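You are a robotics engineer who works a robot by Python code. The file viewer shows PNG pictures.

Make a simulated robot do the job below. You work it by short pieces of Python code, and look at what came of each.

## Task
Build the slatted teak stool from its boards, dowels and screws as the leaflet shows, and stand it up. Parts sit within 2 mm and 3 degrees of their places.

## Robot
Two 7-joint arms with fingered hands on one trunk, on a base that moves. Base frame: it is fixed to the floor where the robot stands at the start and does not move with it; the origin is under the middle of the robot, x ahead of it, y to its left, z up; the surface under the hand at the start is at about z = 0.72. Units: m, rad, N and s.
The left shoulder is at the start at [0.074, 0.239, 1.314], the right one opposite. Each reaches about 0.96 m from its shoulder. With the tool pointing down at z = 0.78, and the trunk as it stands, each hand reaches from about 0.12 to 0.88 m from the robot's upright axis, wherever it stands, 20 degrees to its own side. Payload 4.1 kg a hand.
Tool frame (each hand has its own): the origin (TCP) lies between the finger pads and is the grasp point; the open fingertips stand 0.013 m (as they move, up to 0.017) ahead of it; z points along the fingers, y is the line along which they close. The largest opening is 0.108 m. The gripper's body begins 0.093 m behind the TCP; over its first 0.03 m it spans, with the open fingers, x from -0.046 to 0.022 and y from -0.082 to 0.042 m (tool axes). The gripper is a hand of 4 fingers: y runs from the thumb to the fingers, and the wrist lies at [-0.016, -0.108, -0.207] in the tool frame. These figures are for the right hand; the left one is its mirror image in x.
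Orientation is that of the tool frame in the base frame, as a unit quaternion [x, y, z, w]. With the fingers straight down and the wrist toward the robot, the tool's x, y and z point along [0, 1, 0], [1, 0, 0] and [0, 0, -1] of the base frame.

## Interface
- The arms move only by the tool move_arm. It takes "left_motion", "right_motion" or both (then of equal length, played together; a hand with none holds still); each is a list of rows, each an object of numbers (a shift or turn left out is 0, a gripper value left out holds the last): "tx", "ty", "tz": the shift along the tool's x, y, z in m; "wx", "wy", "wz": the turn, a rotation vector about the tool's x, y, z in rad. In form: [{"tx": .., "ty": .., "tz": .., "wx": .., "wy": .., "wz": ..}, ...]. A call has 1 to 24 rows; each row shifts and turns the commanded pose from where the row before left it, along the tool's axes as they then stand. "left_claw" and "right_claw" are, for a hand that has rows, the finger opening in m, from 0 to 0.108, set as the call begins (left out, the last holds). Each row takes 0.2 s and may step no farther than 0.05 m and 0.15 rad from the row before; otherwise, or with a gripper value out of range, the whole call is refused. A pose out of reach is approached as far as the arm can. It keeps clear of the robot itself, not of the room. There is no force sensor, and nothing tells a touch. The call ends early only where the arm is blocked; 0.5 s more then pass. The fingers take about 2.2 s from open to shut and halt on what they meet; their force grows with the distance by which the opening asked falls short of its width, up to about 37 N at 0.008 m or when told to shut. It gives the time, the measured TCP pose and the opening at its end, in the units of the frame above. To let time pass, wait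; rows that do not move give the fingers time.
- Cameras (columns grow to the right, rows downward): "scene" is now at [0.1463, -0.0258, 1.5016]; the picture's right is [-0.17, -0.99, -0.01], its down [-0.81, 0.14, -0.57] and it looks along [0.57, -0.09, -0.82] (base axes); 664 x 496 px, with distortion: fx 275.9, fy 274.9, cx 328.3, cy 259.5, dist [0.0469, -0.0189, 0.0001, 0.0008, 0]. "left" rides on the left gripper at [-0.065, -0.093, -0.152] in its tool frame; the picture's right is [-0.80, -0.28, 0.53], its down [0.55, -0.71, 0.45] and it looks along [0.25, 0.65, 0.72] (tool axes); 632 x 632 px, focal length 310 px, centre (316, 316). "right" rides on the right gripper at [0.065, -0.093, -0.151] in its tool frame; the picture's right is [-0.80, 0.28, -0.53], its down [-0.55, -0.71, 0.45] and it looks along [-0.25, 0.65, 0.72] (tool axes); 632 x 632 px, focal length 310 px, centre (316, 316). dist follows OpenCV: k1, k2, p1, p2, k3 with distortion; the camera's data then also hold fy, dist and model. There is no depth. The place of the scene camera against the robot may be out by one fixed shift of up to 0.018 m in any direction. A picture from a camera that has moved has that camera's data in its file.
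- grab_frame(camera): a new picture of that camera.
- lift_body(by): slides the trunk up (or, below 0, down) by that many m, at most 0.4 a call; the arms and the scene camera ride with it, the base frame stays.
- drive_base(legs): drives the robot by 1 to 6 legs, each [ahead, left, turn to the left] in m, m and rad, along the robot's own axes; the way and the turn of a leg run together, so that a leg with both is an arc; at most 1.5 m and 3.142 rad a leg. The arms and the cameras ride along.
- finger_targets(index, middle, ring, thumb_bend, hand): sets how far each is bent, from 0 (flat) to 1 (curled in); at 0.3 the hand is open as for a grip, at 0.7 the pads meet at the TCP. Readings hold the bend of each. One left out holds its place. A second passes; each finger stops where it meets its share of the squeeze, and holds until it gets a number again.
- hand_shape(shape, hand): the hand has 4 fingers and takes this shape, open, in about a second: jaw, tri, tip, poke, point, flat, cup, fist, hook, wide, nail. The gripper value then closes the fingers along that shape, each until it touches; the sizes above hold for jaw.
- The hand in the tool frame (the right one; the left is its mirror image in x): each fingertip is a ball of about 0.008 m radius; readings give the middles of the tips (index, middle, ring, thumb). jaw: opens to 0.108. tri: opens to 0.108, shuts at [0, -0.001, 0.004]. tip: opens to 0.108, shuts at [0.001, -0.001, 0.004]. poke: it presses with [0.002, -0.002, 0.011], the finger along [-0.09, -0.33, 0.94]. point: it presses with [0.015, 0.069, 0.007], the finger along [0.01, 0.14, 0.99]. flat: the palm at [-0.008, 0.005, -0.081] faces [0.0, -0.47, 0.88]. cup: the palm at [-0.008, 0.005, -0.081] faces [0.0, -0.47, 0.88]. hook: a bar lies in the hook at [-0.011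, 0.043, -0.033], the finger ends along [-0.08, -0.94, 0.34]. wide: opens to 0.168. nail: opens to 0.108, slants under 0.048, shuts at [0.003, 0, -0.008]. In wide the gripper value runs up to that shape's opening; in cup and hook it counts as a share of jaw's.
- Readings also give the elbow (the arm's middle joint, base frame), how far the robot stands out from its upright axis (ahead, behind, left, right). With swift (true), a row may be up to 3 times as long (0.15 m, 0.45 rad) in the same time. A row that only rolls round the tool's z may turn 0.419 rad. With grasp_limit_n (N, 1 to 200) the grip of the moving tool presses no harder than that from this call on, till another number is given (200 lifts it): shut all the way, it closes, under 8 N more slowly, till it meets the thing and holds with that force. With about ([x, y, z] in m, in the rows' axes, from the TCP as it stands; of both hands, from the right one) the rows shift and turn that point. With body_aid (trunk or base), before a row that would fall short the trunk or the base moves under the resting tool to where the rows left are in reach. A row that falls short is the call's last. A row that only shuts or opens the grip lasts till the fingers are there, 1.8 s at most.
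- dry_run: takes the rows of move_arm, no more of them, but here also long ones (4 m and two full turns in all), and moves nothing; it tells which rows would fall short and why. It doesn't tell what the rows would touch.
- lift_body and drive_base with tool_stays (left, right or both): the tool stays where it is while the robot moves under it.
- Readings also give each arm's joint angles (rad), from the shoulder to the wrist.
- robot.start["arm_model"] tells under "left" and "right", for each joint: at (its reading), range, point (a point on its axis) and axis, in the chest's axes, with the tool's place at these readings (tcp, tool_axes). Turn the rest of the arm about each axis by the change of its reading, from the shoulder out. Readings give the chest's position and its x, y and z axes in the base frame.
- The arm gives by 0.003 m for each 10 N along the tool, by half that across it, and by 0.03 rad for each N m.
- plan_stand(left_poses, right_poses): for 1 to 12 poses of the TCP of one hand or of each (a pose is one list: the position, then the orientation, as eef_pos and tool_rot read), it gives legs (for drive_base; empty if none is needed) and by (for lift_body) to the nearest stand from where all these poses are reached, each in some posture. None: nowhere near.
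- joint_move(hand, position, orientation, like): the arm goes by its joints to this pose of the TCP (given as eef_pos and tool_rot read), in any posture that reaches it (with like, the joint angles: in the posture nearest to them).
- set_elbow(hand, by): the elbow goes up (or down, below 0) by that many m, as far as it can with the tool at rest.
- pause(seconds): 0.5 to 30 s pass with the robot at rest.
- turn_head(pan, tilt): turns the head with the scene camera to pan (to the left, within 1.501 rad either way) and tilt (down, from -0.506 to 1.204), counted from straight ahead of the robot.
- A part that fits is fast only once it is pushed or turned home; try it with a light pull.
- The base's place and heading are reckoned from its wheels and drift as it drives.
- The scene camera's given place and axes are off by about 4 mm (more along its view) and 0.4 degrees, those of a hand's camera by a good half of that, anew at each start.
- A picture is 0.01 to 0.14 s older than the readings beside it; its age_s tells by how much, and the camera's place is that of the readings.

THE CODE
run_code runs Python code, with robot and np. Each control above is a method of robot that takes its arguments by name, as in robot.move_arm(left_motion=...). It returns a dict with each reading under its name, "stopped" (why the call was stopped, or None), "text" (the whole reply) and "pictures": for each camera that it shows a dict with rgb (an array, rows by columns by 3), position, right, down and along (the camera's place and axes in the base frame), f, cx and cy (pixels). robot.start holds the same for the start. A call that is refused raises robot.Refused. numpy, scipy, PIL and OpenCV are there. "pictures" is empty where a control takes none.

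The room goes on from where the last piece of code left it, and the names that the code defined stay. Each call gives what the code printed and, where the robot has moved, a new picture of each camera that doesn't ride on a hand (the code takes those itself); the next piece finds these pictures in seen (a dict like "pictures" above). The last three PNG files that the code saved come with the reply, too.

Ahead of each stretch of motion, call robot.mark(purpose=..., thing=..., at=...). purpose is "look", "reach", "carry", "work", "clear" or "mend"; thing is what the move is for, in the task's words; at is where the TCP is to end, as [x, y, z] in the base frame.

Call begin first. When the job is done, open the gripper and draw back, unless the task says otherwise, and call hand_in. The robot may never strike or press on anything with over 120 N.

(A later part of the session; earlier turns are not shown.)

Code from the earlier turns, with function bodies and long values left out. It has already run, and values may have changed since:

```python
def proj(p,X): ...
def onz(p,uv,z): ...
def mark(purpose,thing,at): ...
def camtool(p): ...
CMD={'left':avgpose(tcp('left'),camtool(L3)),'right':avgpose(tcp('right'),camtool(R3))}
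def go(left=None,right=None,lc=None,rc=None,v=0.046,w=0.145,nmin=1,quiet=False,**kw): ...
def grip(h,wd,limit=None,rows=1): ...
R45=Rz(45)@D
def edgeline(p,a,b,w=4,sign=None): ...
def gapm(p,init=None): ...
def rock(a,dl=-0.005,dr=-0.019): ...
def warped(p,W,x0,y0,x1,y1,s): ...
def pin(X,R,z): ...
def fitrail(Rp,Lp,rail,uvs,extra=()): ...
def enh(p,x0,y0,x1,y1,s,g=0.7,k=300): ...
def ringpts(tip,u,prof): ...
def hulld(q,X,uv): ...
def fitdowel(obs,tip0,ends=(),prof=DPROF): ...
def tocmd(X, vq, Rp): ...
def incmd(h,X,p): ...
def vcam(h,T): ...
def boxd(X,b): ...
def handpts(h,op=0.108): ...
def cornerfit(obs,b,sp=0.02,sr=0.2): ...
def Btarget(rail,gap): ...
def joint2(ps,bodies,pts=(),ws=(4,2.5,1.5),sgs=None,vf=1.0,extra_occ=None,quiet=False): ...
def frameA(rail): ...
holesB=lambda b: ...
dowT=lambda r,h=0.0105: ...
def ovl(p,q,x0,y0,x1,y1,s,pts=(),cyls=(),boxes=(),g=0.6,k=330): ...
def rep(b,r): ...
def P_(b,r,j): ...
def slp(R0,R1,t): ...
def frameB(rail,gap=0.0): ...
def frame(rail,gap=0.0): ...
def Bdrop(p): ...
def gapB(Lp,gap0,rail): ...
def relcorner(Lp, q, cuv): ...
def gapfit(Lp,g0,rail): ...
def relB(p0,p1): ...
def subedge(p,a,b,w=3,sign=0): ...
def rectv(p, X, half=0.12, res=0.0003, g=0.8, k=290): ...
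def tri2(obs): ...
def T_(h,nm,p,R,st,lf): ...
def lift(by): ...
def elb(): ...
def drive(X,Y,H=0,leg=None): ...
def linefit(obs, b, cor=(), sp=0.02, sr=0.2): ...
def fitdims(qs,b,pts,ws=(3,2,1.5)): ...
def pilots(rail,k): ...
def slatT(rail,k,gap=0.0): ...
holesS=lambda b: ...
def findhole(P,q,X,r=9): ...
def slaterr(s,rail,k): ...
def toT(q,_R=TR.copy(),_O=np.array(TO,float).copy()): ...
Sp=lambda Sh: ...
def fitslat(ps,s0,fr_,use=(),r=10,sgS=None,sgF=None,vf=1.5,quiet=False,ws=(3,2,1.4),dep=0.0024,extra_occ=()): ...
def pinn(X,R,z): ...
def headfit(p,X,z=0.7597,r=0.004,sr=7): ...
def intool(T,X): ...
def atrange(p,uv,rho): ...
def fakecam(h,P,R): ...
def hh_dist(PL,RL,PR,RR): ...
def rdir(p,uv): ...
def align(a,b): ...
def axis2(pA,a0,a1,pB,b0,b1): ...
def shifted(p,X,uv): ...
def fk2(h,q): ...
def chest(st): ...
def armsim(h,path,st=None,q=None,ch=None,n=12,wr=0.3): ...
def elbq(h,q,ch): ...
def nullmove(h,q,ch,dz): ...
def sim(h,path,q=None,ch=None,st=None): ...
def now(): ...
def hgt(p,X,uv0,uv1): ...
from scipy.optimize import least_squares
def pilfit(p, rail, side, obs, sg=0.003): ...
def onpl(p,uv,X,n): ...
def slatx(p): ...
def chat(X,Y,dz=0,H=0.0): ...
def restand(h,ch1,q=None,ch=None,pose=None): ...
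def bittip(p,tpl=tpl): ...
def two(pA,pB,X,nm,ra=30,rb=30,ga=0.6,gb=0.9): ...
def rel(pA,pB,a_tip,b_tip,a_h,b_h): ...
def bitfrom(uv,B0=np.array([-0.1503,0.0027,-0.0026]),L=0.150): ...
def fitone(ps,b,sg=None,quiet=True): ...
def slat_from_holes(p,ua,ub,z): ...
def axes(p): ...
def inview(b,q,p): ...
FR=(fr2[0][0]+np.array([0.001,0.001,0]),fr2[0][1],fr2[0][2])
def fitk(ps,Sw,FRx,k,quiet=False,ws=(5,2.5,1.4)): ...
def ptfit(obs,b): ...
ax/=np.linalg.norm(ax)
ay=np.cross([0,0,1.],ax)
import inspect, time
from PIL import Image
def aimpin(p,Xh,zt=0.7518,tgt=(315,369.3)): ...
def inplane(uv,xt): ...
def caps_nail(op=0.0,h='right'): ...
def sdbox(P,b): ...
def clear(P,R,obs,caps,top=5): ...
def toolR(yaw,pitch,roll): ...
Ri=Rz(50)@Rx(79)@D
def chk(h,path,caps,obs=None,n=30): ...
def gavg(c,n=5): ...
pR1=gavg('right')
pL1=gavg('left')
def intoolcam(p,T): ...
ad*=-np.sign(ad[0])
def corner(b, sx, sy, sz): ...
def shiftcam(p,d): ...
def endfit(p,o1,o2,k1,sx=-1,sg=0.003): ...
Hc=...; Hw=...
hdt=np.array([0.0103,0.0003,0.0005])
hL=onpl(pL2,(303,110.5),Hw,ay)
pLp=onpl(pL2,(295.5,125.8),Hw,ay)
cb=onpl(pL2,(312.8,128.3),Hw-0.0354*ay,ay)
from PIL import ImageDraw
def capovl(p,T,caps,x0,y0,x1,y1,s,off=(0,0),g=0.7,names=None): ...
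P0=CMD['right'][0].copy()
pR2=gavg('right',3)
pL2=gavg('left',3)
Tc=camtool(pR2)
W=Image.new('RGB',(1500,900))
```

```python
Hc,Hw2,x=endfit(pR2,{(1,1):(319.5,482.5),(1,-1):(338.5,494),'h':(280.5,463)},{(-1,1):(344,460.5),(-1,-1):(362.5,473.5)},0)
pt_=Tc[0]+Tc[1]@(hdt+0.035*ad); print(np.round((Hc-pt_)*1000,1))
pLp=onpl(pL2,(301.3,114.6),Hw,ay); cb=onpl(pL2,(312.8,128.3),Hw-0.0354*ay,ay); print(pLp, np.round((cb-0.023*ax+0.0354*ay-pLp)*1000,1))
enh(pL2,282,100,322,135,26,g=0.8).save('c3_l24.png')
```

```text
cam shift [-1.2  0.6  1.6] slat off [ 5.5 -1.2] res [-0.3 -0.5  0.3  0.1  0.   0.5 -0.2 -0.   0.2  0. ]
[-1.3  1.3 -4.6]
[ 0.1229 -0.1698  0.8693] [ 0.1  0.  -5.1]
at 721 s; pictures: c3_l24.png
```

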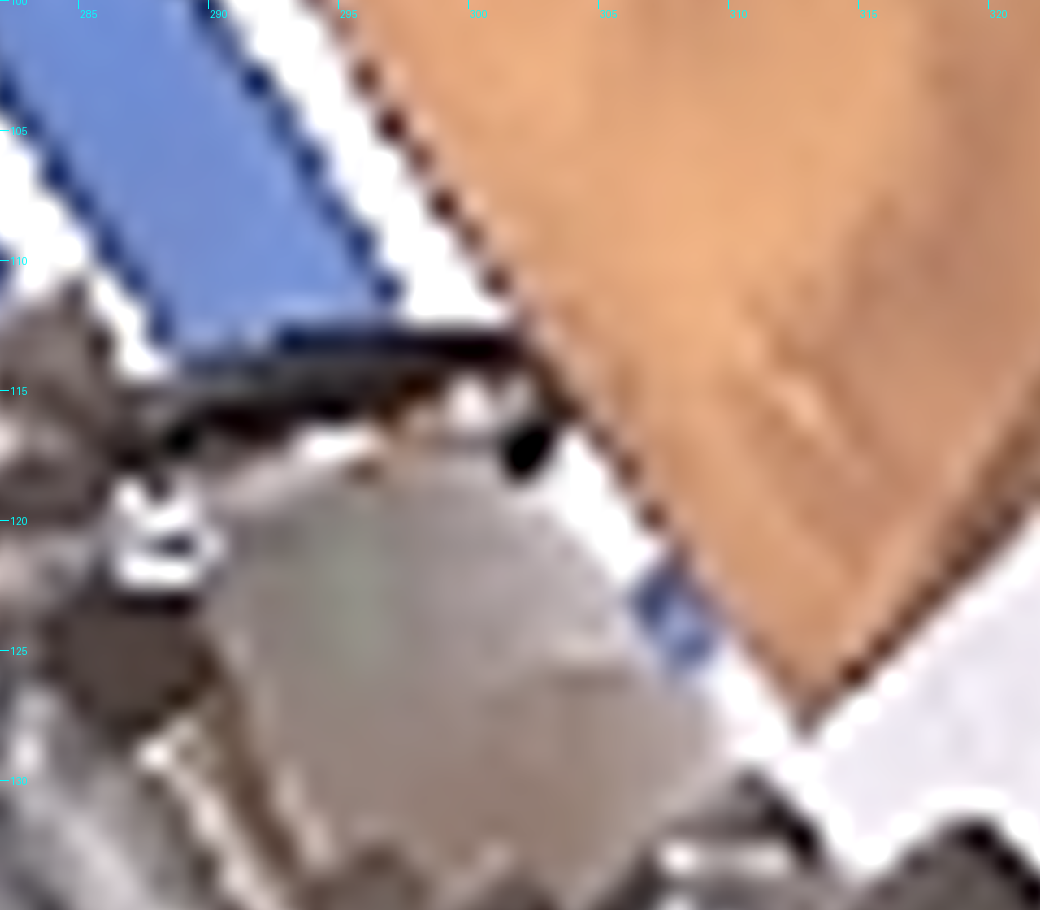

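```python
P0=CMD['right'][0].copy()
go(right=[(P0+[0.0002,0.0005,-0.0115],Ri)],v=0.003)
time.sleep(0.4)
pR2=gavg('right',3);pL2=gavg('left',3); Tc=camtool(pR2); print(Tc[0],now()['right_fingertips'])
W=Image.new('RGB',(1500,800))
W.paste(enh(pL2,280,95,340,155,12,g=0.8),(0,0)); W.paste(enh(pR2,255,345,380,505,5),(740,0)); W.save('c3_t25.png')
```

```text
rows 5 t 722.3
right tcp [ 0.1168 -0.1717  0.881 ] off(mm) [-0.2 -1.5  0.8] rot(mrad) [ 1. -2. -3.] grip 0.0003 q [ 0.77  0.53 -1.91  1.    0.29  1.1   1.88]
[ 0.1176 -0.1715  0.8805] [[0.0027, 0.0056, -0.0067], [-0.0091, -0.0026, -0.0625], [-0.0266, -0.0061, -0.0687], [0.002, -0.0072, -0.009]]
at 722 s; pictures: scene, c3_t25.png
```

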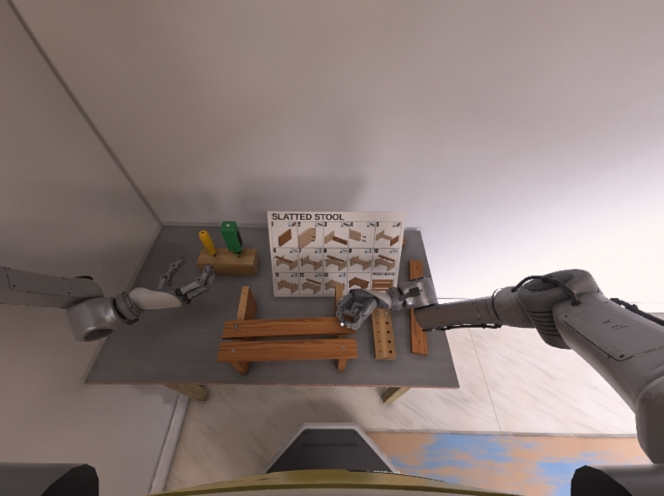

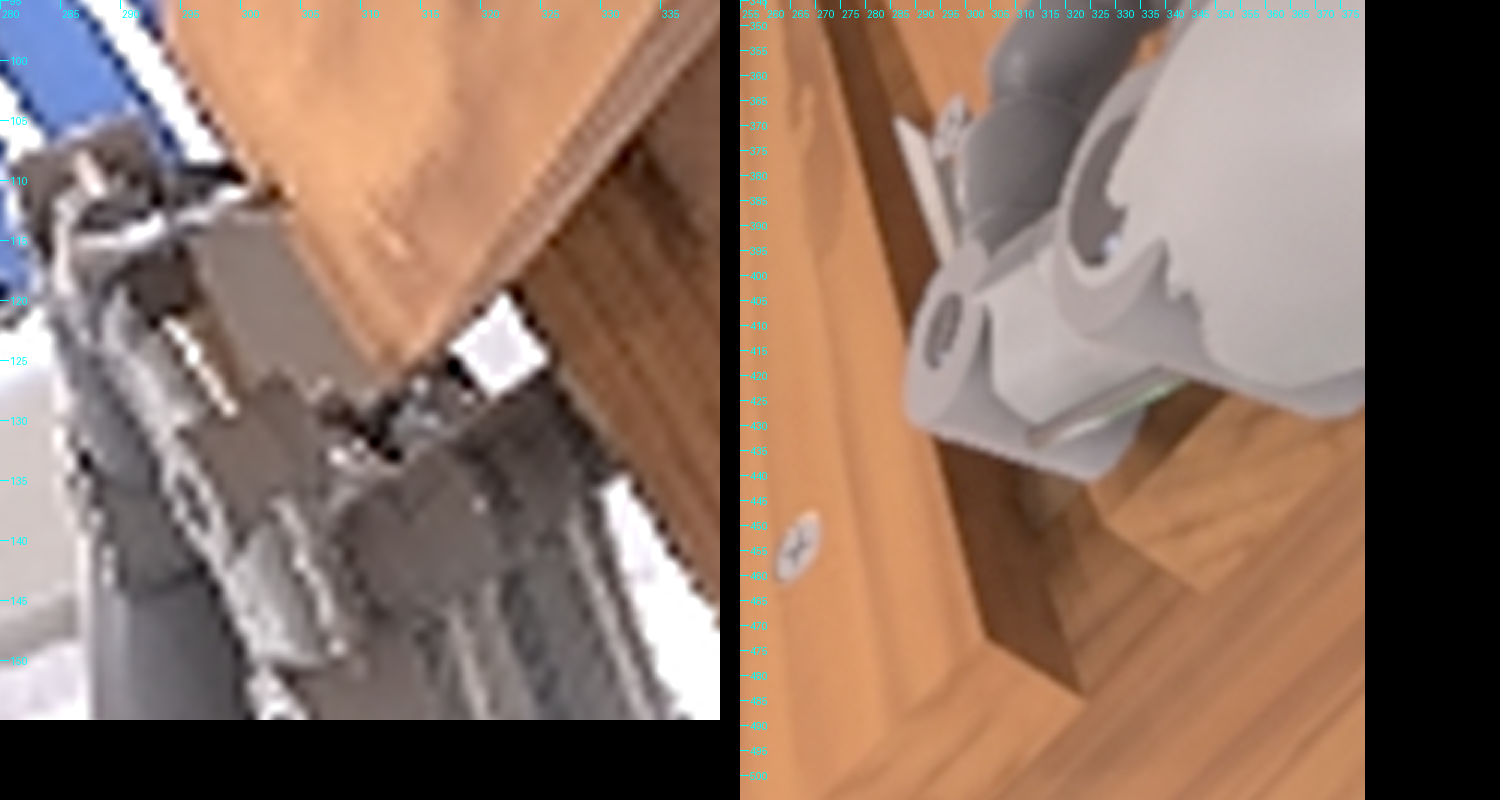

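```python
Hc,Hw2,x=endfit(pR2,{(1,1):(304.5,473),(1,-1):(324,484.5),'h':(266.7,454.3)},{(-1,1):(327.7,450),(-1,-1):(348.5,463.7)},0)
pt_=Tc[0]+Tc[1]@(hdt+0.035*ad); print(np.round((Hc-pt_)*1000,1))
W=Image.new('RGB',(1500,800))
W.paste(enh(pL2,295,105,330,140,20,g=0.8),(0,0)); W.paste(enh(pR2,295,430,365,500,11),(720,0)); W.save('c3_t26.png')
print(onpl(pL2,(312.2,127),Hw-0.0354*ay,ay)-cb)
```

```text
cam shift [-1.7  0.8  1.1] slat off [ 5.1 -0.9] res [-0.7 -0.9  0.5  0.4  0.2  0.5  0.4 -0.  -0.4  0. ]
[-1.5  1.5  7.5]
[-0.0018 -0.0001 -0.0003]
at 722 s; pictures: c3_t26.png
```

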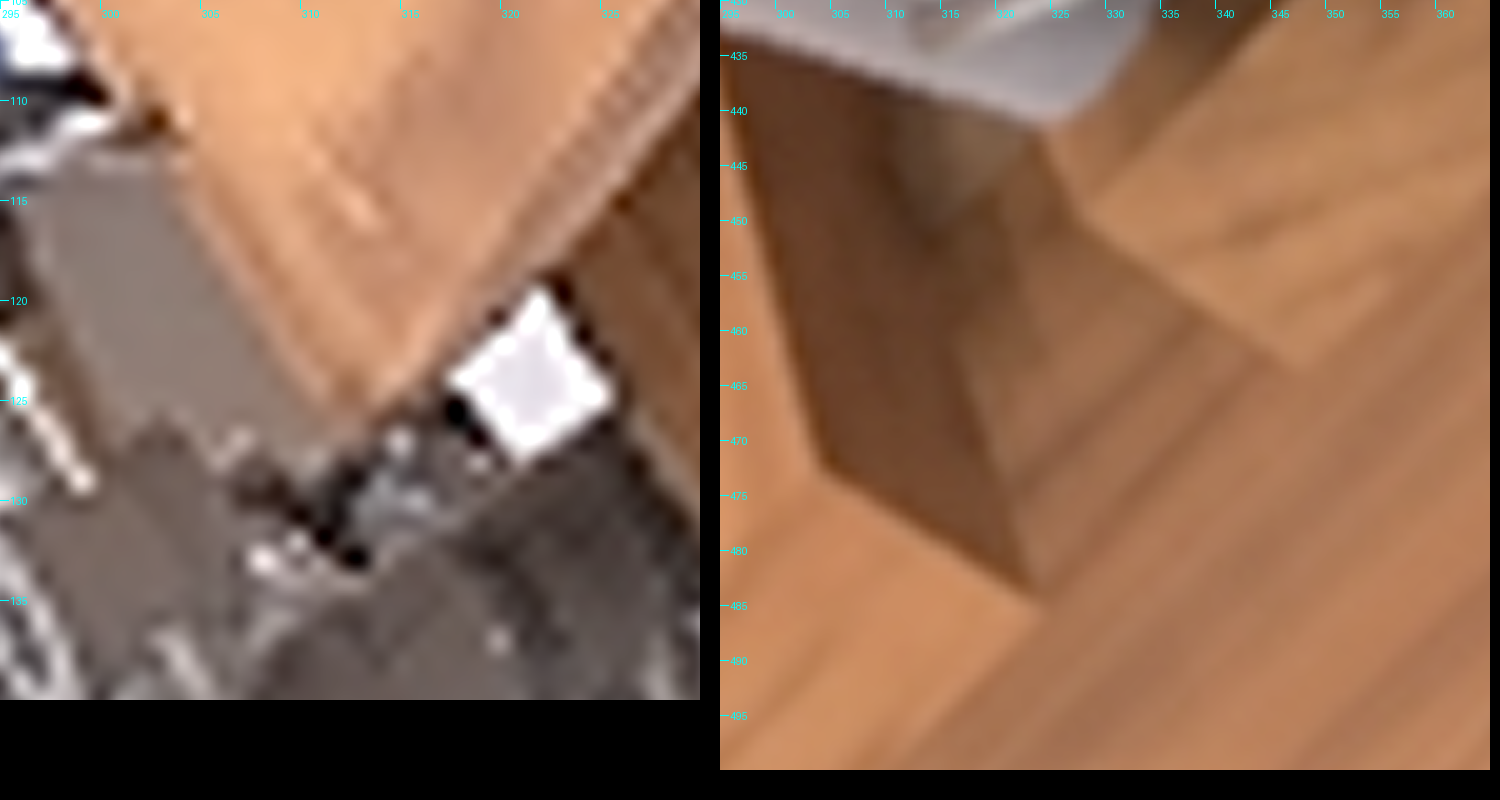

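```python
P0=CMD['right'][0].copy()
mark('work','slat',P0-0.005*ax)
go(right=[(P0-0.0048*ax+[0,0,0.0003],Ri)],v=0.002)
time.sleep(0.5)
pR2=gavg('right',3);pL2=gavg('left',3); Tc=camtool(pR2); print(Tc[0],now()['right_fingertips'])
W=Image.new('RGB',(1500,800))
W.paste(enh(pL2,280,95,340,155,12,g=0.8),(0,0)); W.paste(enh(pR2,255,345,380,505,5),(740,0)); W.save('c3_t27.png')
enh(pR2,255,425,365,505,11).save('c3_t27b.png')
```

```text
rows 3 t 723.4
right tcp [ 0.1115 -0.1716  0.8807] off(mm) [-0.7 -1.2  0.1] rot(mrad) [-0. -4. -4.] grip 0.0003 q [ 0.76  0.54 -1.9   1.02  0.28  1.09  1.87]
[ 0.1125 -0.1716  0.8809] [[0.0027, 0.0056, -0.0067], [-0.0091, -0.0026, -0.0625], [-0.0266, -0.0061, -0.0687], [0.002, -0.0072, -0.009]]
at 723 s; pictures: scene, c3_t27.png, c3_t27b.png
```

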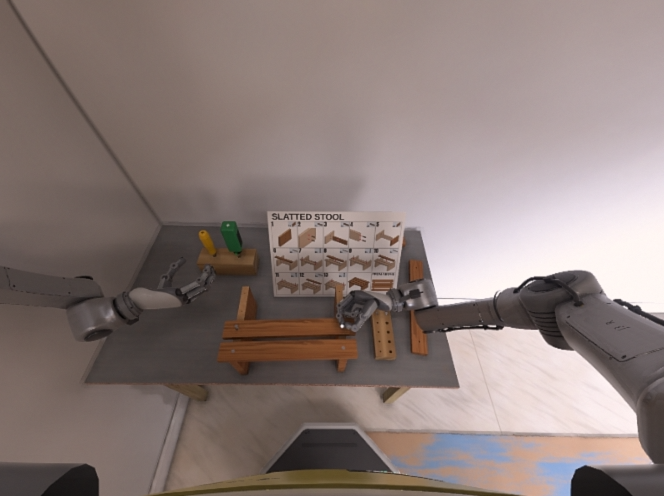

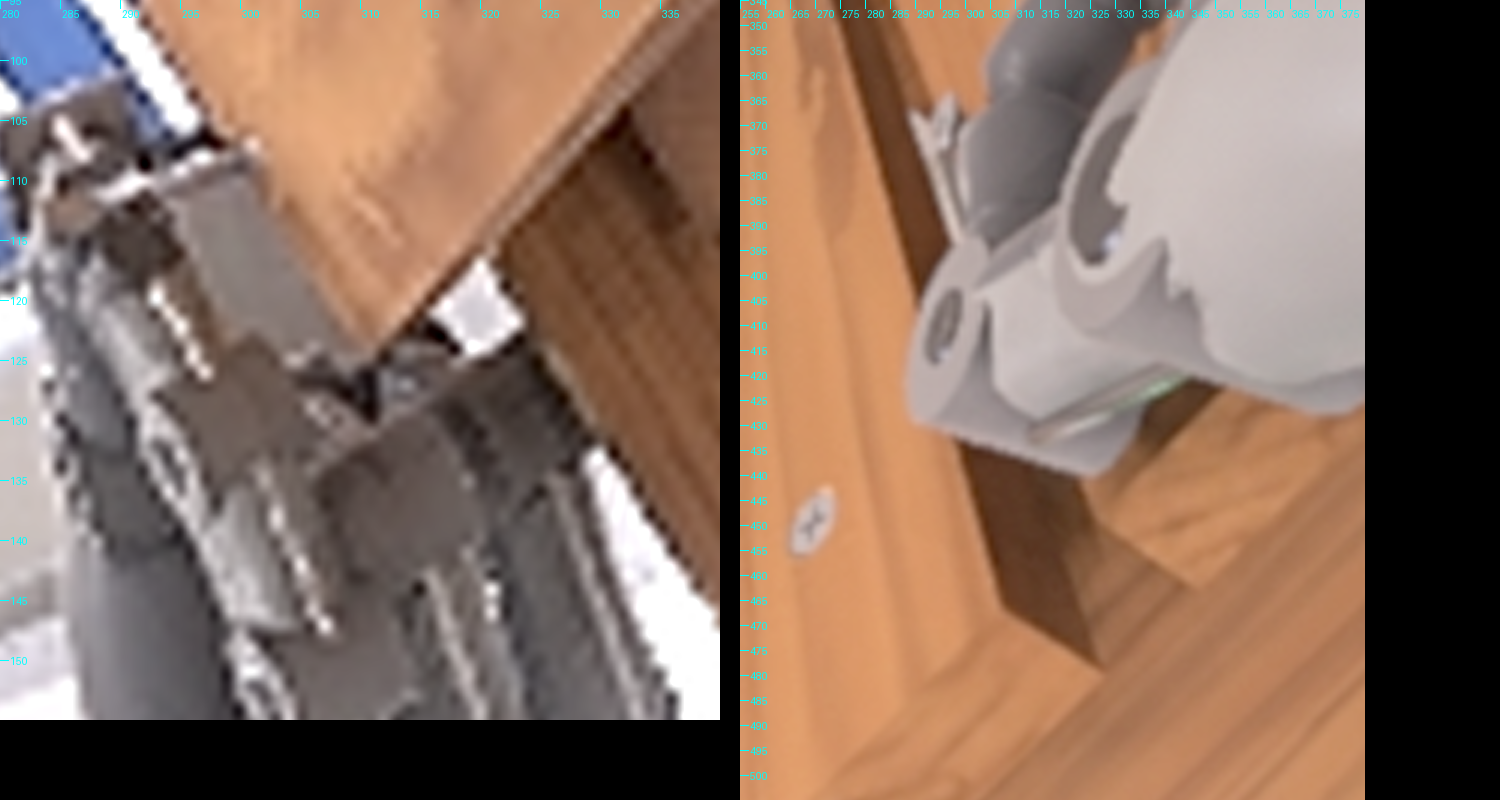

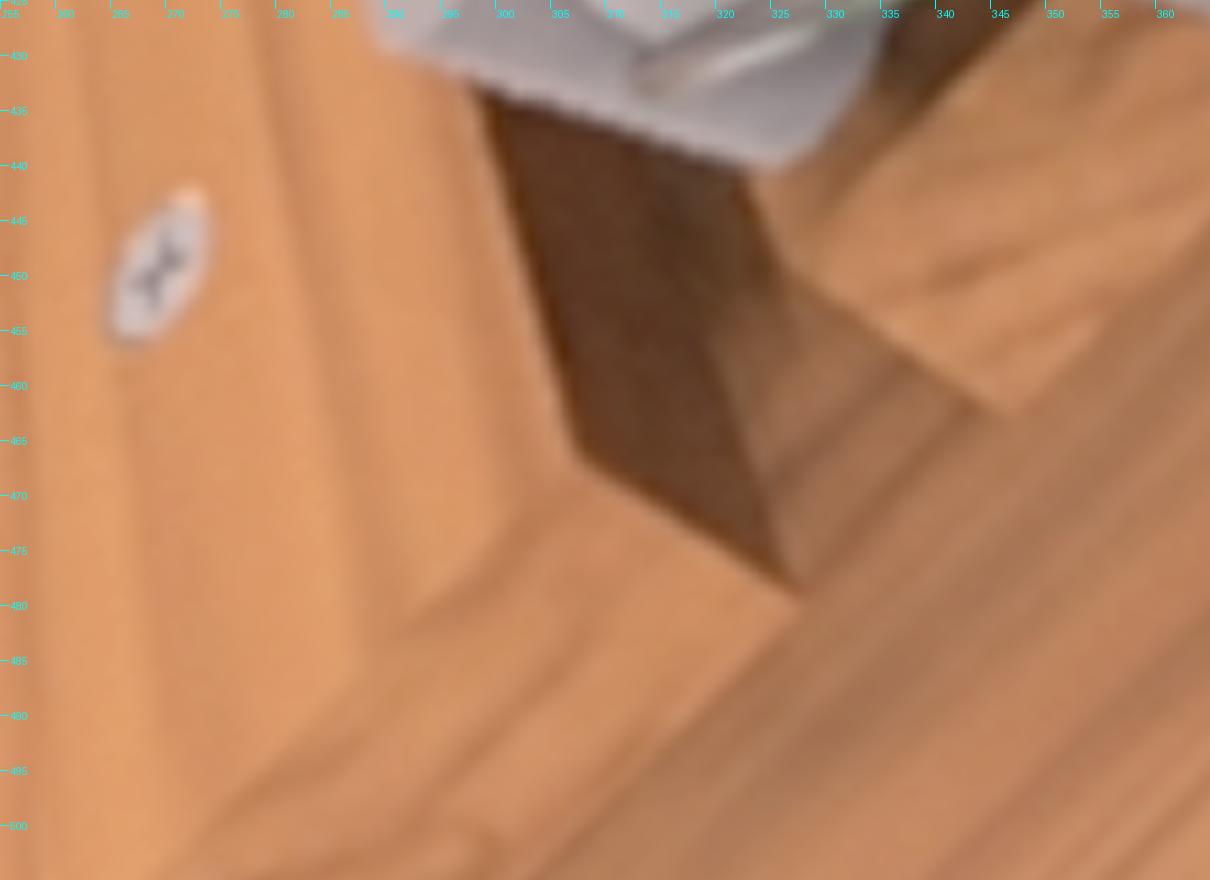

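```python
Hc,Hw2,x=endfit(pR2,{(1,1):(307.7,467),(1,-1):(327.8,479.3),'h':(269.5,449.5)},{(-1,1):(326.3,449.5),(-1,-1):(347,462.7)},0)
pt_=Tc[0]+Tc[1]@(hdt+0.035*ad); print(np.round((Hc-pt_)*1000,1))
```

```text
cam shift [-0.3  0.9 -0.4] slat off [ 1.7 -1.1] res [-0.3 -0.6  0.2  0.1  0.1  0.5  0.3 -0.3 -0.3  0.3]
[-1.2  1.2  8.5]
at 723 s; pictures: none, as the robot has not moved
```

```python
P0=CMD['right'][0].copy()
go(right=[(P0-0.0013*ax,Ri)],v=0.002)
time.sleep(0.4)
pRa=gavg('right',2)
mark('clear','screw',P0+[0,0,0.04])
grip('right',0.012)
time.sleep(0.4)
pR2=gavg('right',3);pL2=gavg('left',3); Tc=camtool(pR2); print(Tc[0],now()['right_fingertips'])
W=Image.new('RGB',(1500,800))
W.paste(enh(pL2,275,90,335,150,12,g=0.8),(0,0)); W.paste(enh(pR2,255,345,380,505,5),(740,0)); W.save('c3_t28.png')
enh(pR2,255,425,365,505,11).save('c3_t28b.png')
```

```text
rows 1 t 723.9
right tcp [ 0.1123 -0.1708  0.8808] off(mm) [ 1.4 -0.4  0.2] rot(mrad) [-0. -4. -4.] grip 0.0003 q [ 0.76  0.54 -1.9   1.02  0.28  1.09  1.87]
right grip 0.0125 bend [0.72, 0.95, 0.93, 0.3] tips [[0.0019, 0.0137, -0.0067], [-0.0083, -0.0044, -0.0535], [-0.0268, -0.0088, -0.0559], [0.0004, -0.0139, -0.009]]
[ 0.1125 -0.1724  0.8813] [[0.0019, 0.0137, -0.0067], [-0.0083, -0.0044, -0.0535], [-0.0268, -0.0088, -0.0559], [0.0004, -0.0139, -0.009]]
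at 726 s; pictures: scene, c3_t28.png, c3_t28b.png
```

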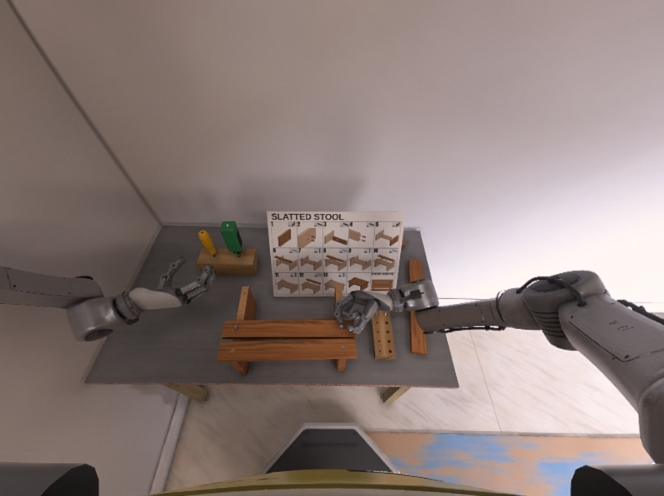

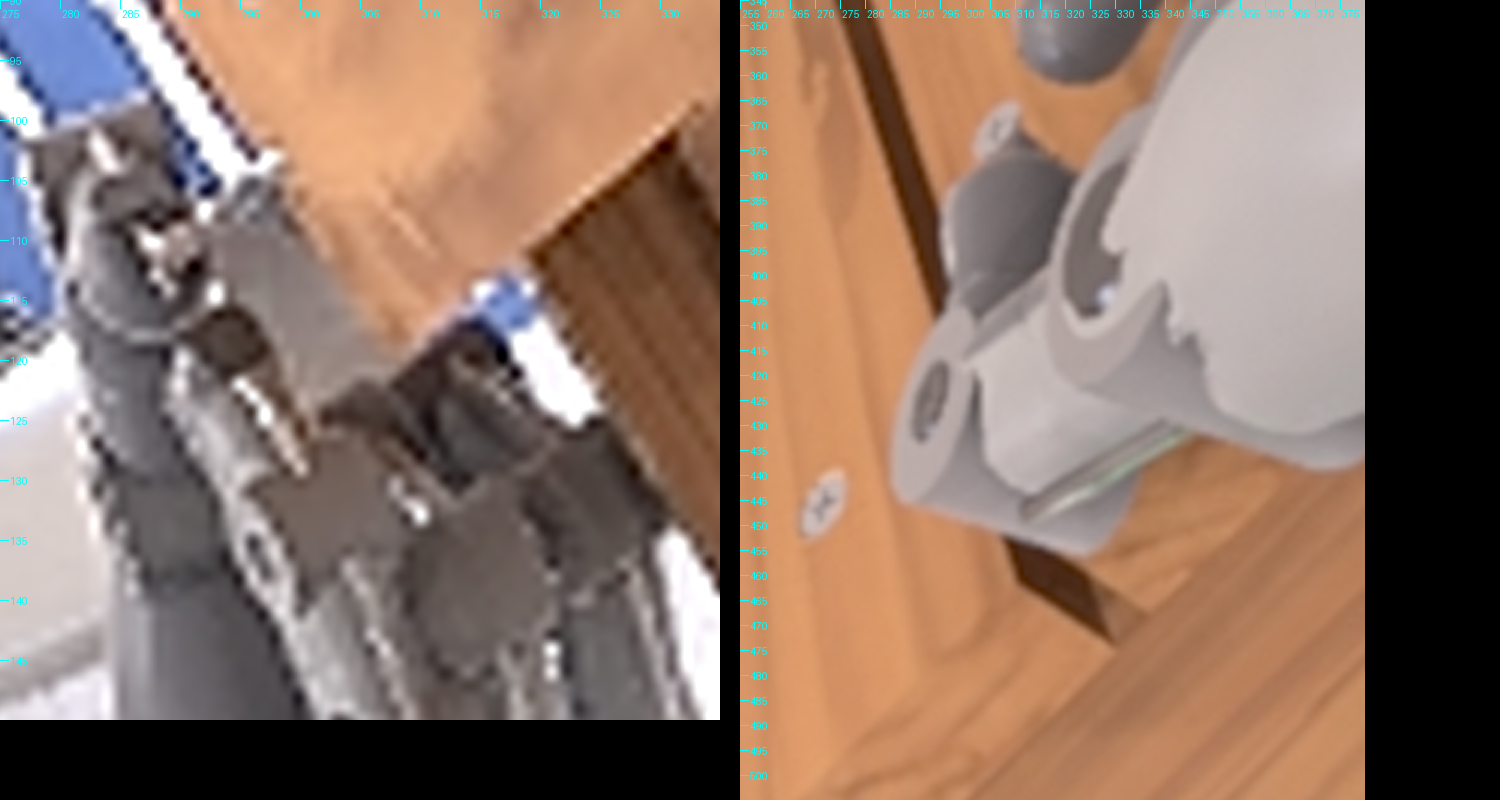

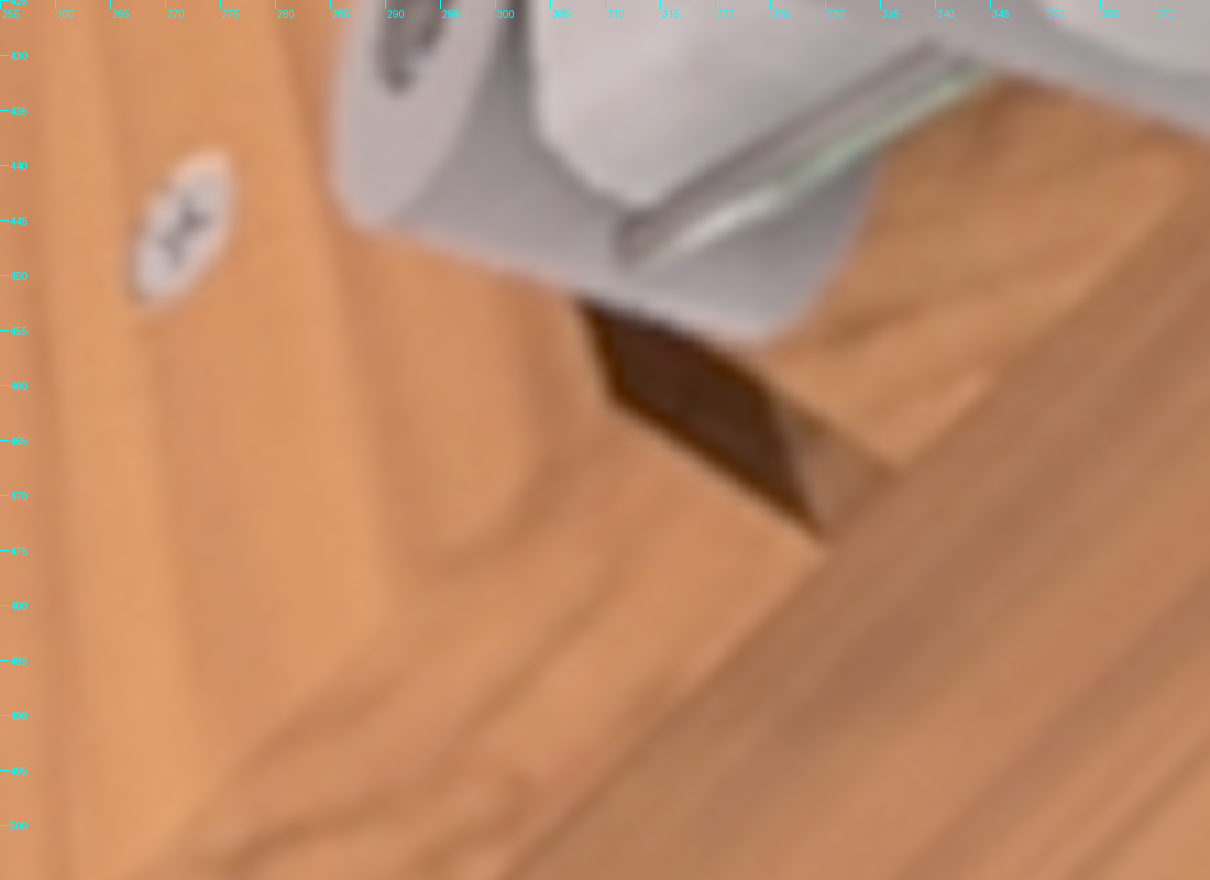

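```python
P0=CMD['right'][0].copy()
Ph=np.array([0.113,-0.173,0.905])
path=[(P0+[0.002,0,0.032],Ri),(Ph+[0,0,0.012],slp(Ri,R45,0.6)),(Ph,R45)]
chk('right',path,caps_nail(0.016)); sim('right',path,st=now())
mark('mend','screw',Ph-[0,0,0.022])
go(right=path[:1],v=0.015)
go(right=path[1:],rc=0.018)
time.sleep(0.4)
pR2=gavg('right',3);pL2=gavg('left',3); Tc=camtool(pR2)
W=Image.new('RGB',(1500,800))
W.paste(enh(pL2,275,90,335,150,12,g=0.8),(0,0)); W.paste(enh(pR2,240,340,340,440,7),(740,0)); W.save('c3_t29.png')
Image.fromarray(pR2['rgb']).resize((1264,1264),Image.LANCZOS).save('c3_r29.png')
```

```text
[((-6.8, 'rng2', 's2'), np.float64(0.0)), ((7.5, 'rng2', 's2'), np.float64(0.03)), ((17.4, 'rng3', 's2'), np.float64(0.07)), ((19.9, 'rng3', 's2'), np.float64(0.1)), ((22.3, 'rng3', 's2'), np.float64(0.14)), ((24.6, 'rng3', 's2'), np.float64(0.17))]
  [ 0.113 -0.17   0.913] [ 0.81  0.6  -1.89  1.13  0.27  1.06  1.91] elb [ 0.039 -0.516  1.202] wr [ 0.2  -0.39  0.94] mg 0.68 j3
  [ 0.113 -0.173  0.917] [ 0.96  0.86 -1.87  1.81 -0.06 -0.02  1.78] elb [ 0.049 -0.583  1.295] wr [ 0.13 -0.33  1.09] mg 0.69 j3
  [ 0.113 -0.173  0.905] [ 1.09  0.73 -2.07  2.03 -0.15 -0.8   1.72] elb [ 0.088 -0.531  1.305] wr [ 0.05 -0.26  1.11] mg 0.48 j4
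rows 3 t 726.6
right tcp [ 0.1117 -0.1725  0.9143] off(mm) [-1.2 -2.1  1.7] rot(mrad) [-0.  0. -7.] grip 0.0124 q [ 0.8   0.62 -1.87  1.18  0.26  1.01  1.89]
rows 11 t 729.3
right tcp [ 0.1124 -0.175   0.9057] off(mm) [-0.6 -2.   0.7] rot(mrad) [-2. -4.  2.] grip 0.018 q [ 1.11  0.71 -2.12  2.05 -0.18 -0.84  1.76]
at 729 s; pictures: scene, c3_t29.png, c3_r29.png
```

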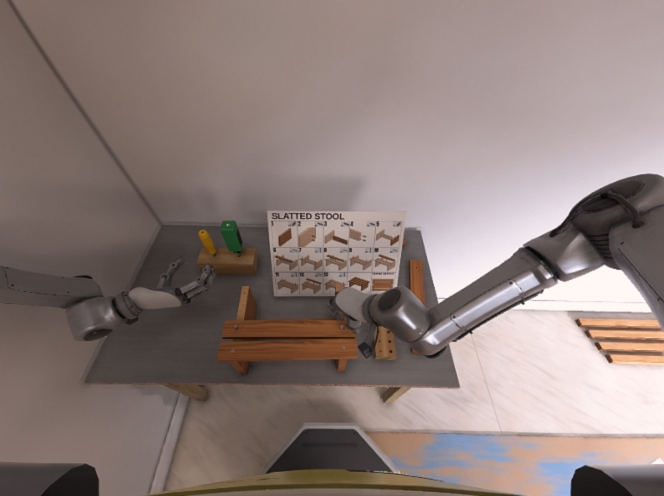

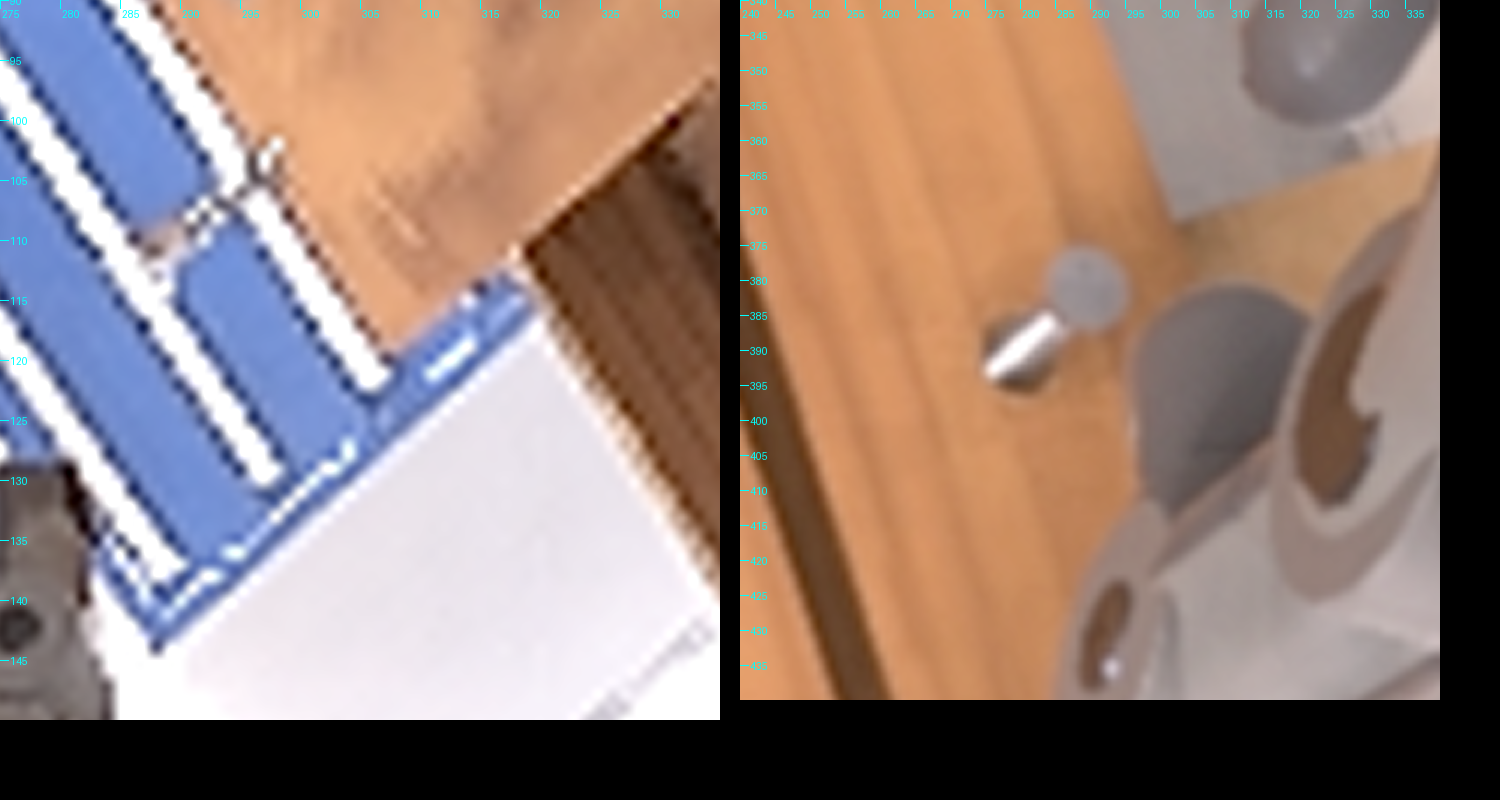

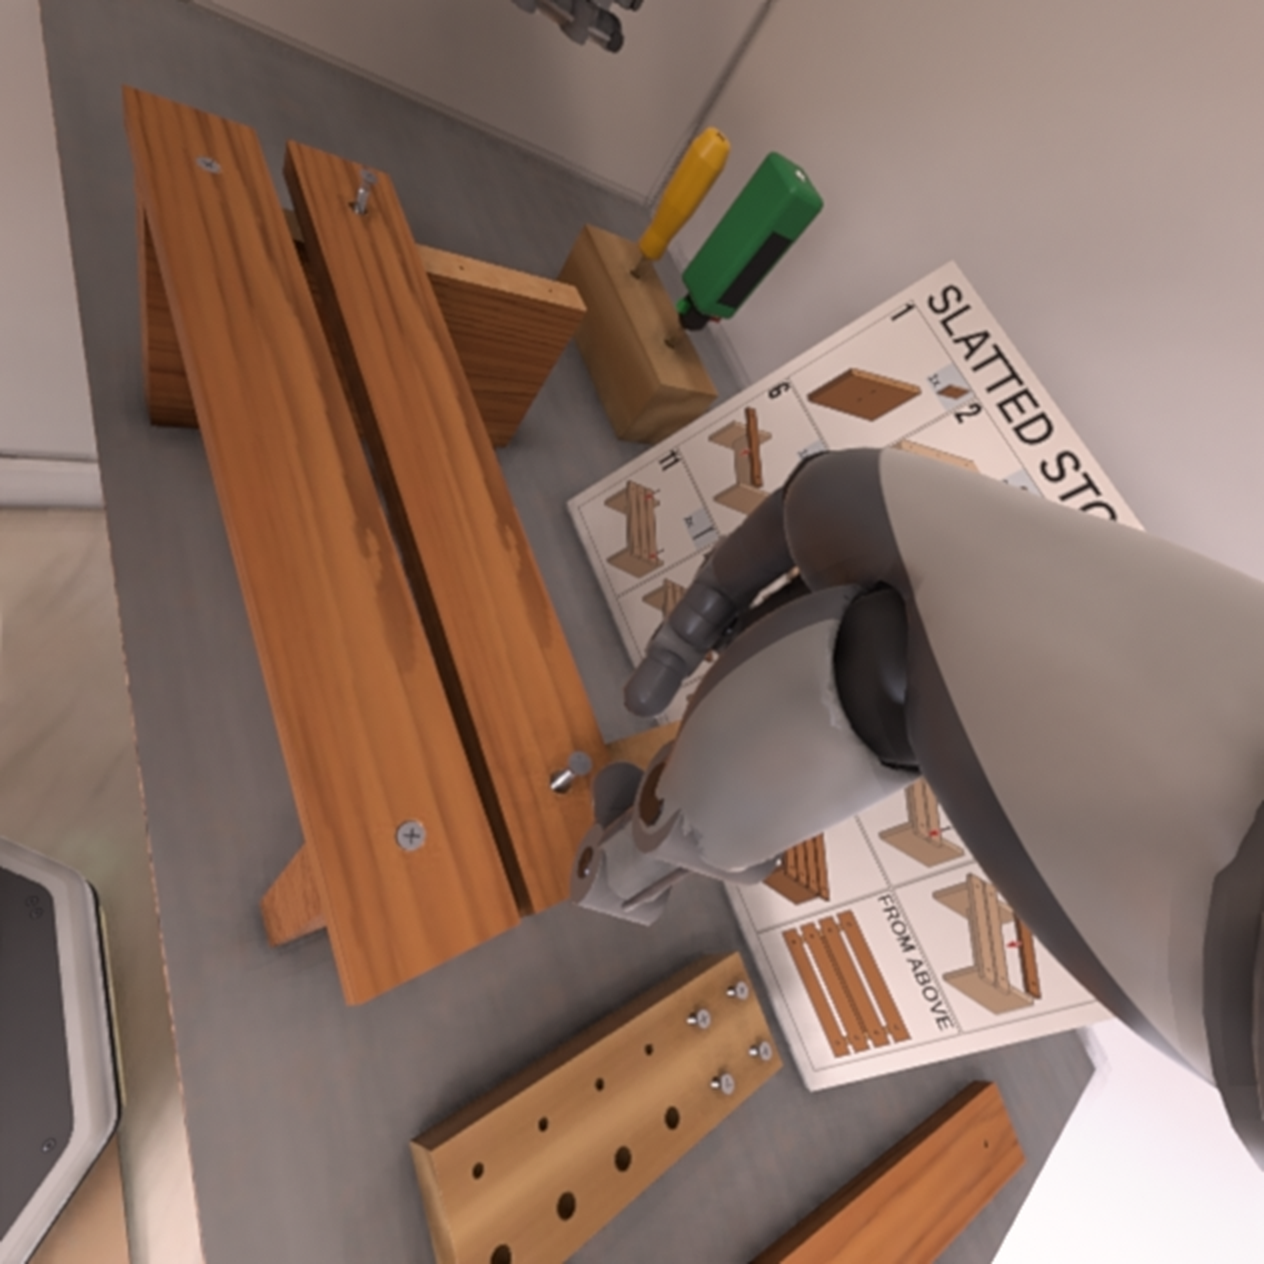

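```python
h1,uv1,_=headfit(pR2,onz(pR2,np.array([205.7,418.]),0.866),z=0.866,sr=3); print(h1,uv1)
hole=onz(pR2,np.array([280,390.6]),0.866); print('hole',hole,np.round([(hole-h1)@ax*1000-58,(hole-h1)@ay*1000],1))
print(hgt(pR2,hole,(280,390.6),(289.6,381.2)))
hh,uvh,_=headfit(pR2,onz(pR2,np.array([289.6,381.2]),0.885),z=0.885,sr=2); print(hh,uvh)
print(onpl(pL2,(287.3,112.5),hole,ay)-onpl(pL2,(298,104),hole,ay))
T=camtool(pR2); PCH=np.array([0.004,0.003,-0.003])
Pg=hh-R45@PCH; print(Pg,T[0],CMD['right'][0])
```

```text
[ 0.0598 -0.1717  0.866 ] [205.45 417.25]
hole [ 0.1124 -0.1698  0.866 ] [-5.3  0.1]
[-0.0004  0.0019  0.0161]
[ 0.1105 -0.1681  0.885 ] [289.85 380.7 ]
[-0.0013 -0.      0.0183]
[ 0.1112 -0.173   0.882 ] [ 0.1115 -0.174   0.9058] [ 0.113 -0.173  0.905]
at 729 s; pictures: none, as the robot has not moved
```

```python
Pc=Pg+0.5*(CMD['right'][0]-T[0])
go(right=[(Pc,R45)],v=0.008)
time.sleep(0.4)
pR2=gavg('right',2);pL2=gavg('left',2); T=camtool(pR2)
print('target px',proj(pR2,T[0]+T[1]@PCH))
hh2,uvh,_=headfit(pR2,hh,z=0.885,sr=4); print(hh2,uvh,intool(T,hh2))
W=Image.new('RGB',(1500,800))
W.paste(enh(pL2,265,85,325,145,12,g=0.8),(0,0)); W.paste(enh(pR2,275,335,345,405,10),(740,0)); W.save('c3_t30.png')
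```

```text
rows 3 t 730.5
right tcp [ 0.1127 -0.1712  0.8813] off(mm) [ 0.8  1.4 -0.3] rot(mrad) [ 0. -4.  2.] grip 0.018 q [ 1.07  0.68 -2.11  1.97 -0.21 -0.81  1.78]
target px [309.9464 370.0754]
[ 0.1118 -0.1673  0.885 ] [311.6243 370.833 ] [ 0.0033  0.0025 -0.004 ]
at 731 s; pictures: scene, c3_t30.png
```

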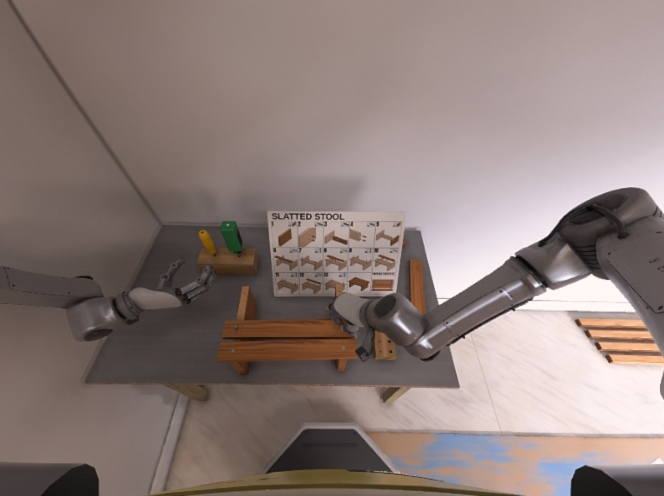

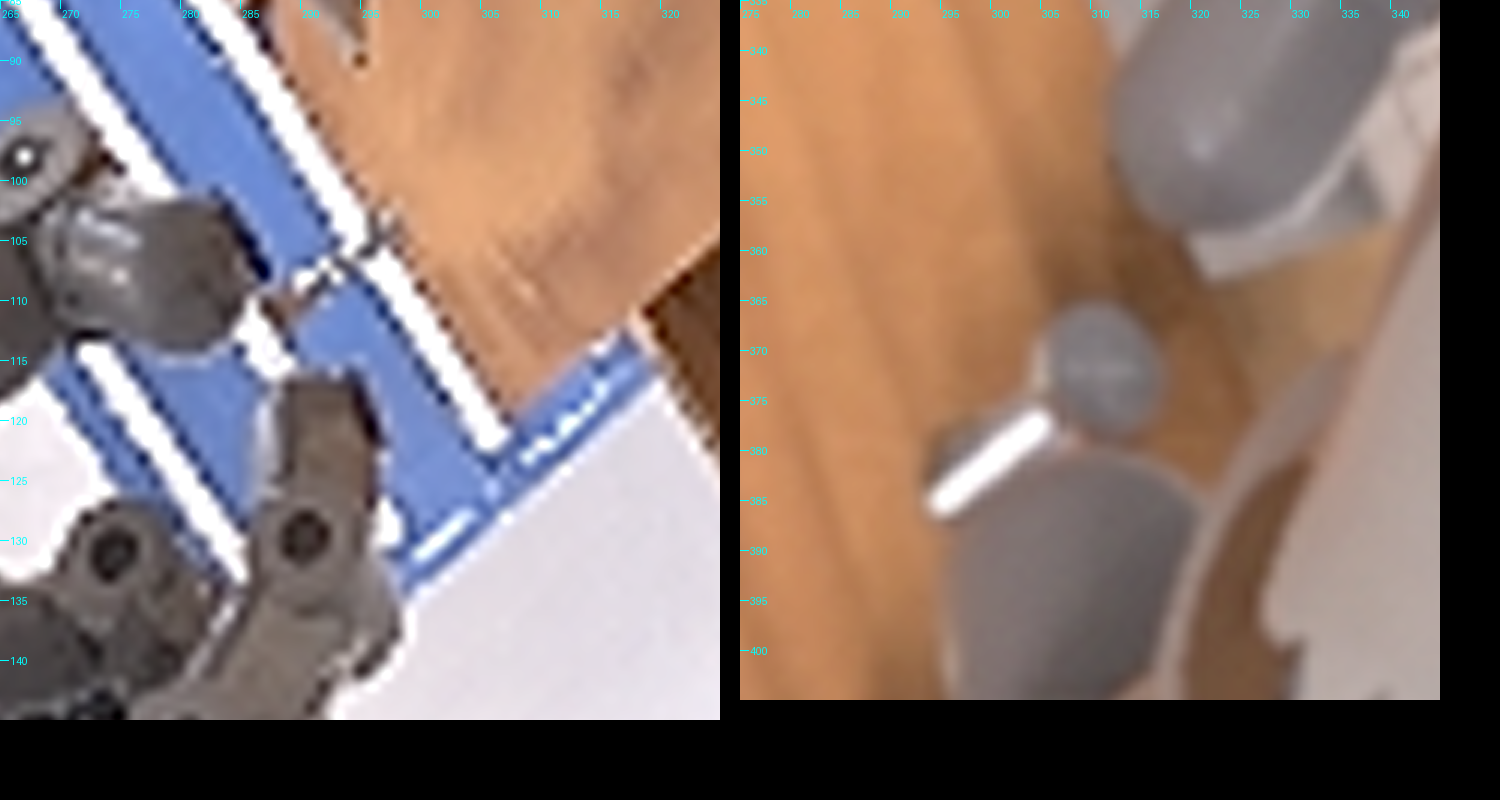

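```python
r=grip('right',0.0,limit=5)
time.sleep(0.3)
pRa=gavg('right',2)
P0=CMD['right'][0].copy()
mark('work','slat',P0+0.008*ax)
go(right=[(P0+0.0075*ax+[0,-0.0012,0.0003],R45)],v=0.002)
time.sleep(0.5)
pR2=gavg('right',2);pL2=gavg('left',2); T=camtool(pR2); print(now()['right_fingertips'])
W=Image.new('RGB',(1500,800))
W.paste(enh(pL2,265,85,325,145,12,g=0.8),(0,0)); W.paste(enh(pR2,275,335,345,405,10),(740,0)); W.save('c3_t31.png')
enh(pR2,180,350,330,500,7).save('c3_t31b.png')
```

```text
right grip 0.0005 bend [0.74, 0.96, 0.98, 0.29] tips [[0.0026, 0.0073, -0.0085], [-0.0093, -0.0034, -0.0559], [-0.0274, -0.0068, -0.0656], [0.0013, -0.0077, -0.0094]]
rows 5 t 733.4
right tcp [ 0.1178 -0.1736  0.8827] off(mm) [-1.6 -0.2  0.8] rot(mrad) [ 0. -4.  2.] grip 0.0003 q [ 1.08  0.69 -2.11  1.96 -0.2  -0.8   1.77]
[[0.0035, 0.0073, -0.0078], [-0.0095, -0.0035, -0.0624], [-0.0266, -0.0048, -0.0695], [0.0013, -0.0077, -0.0094]]
at 733 s; pictures: scene, c3_t31.png, c3_t31b.png
```

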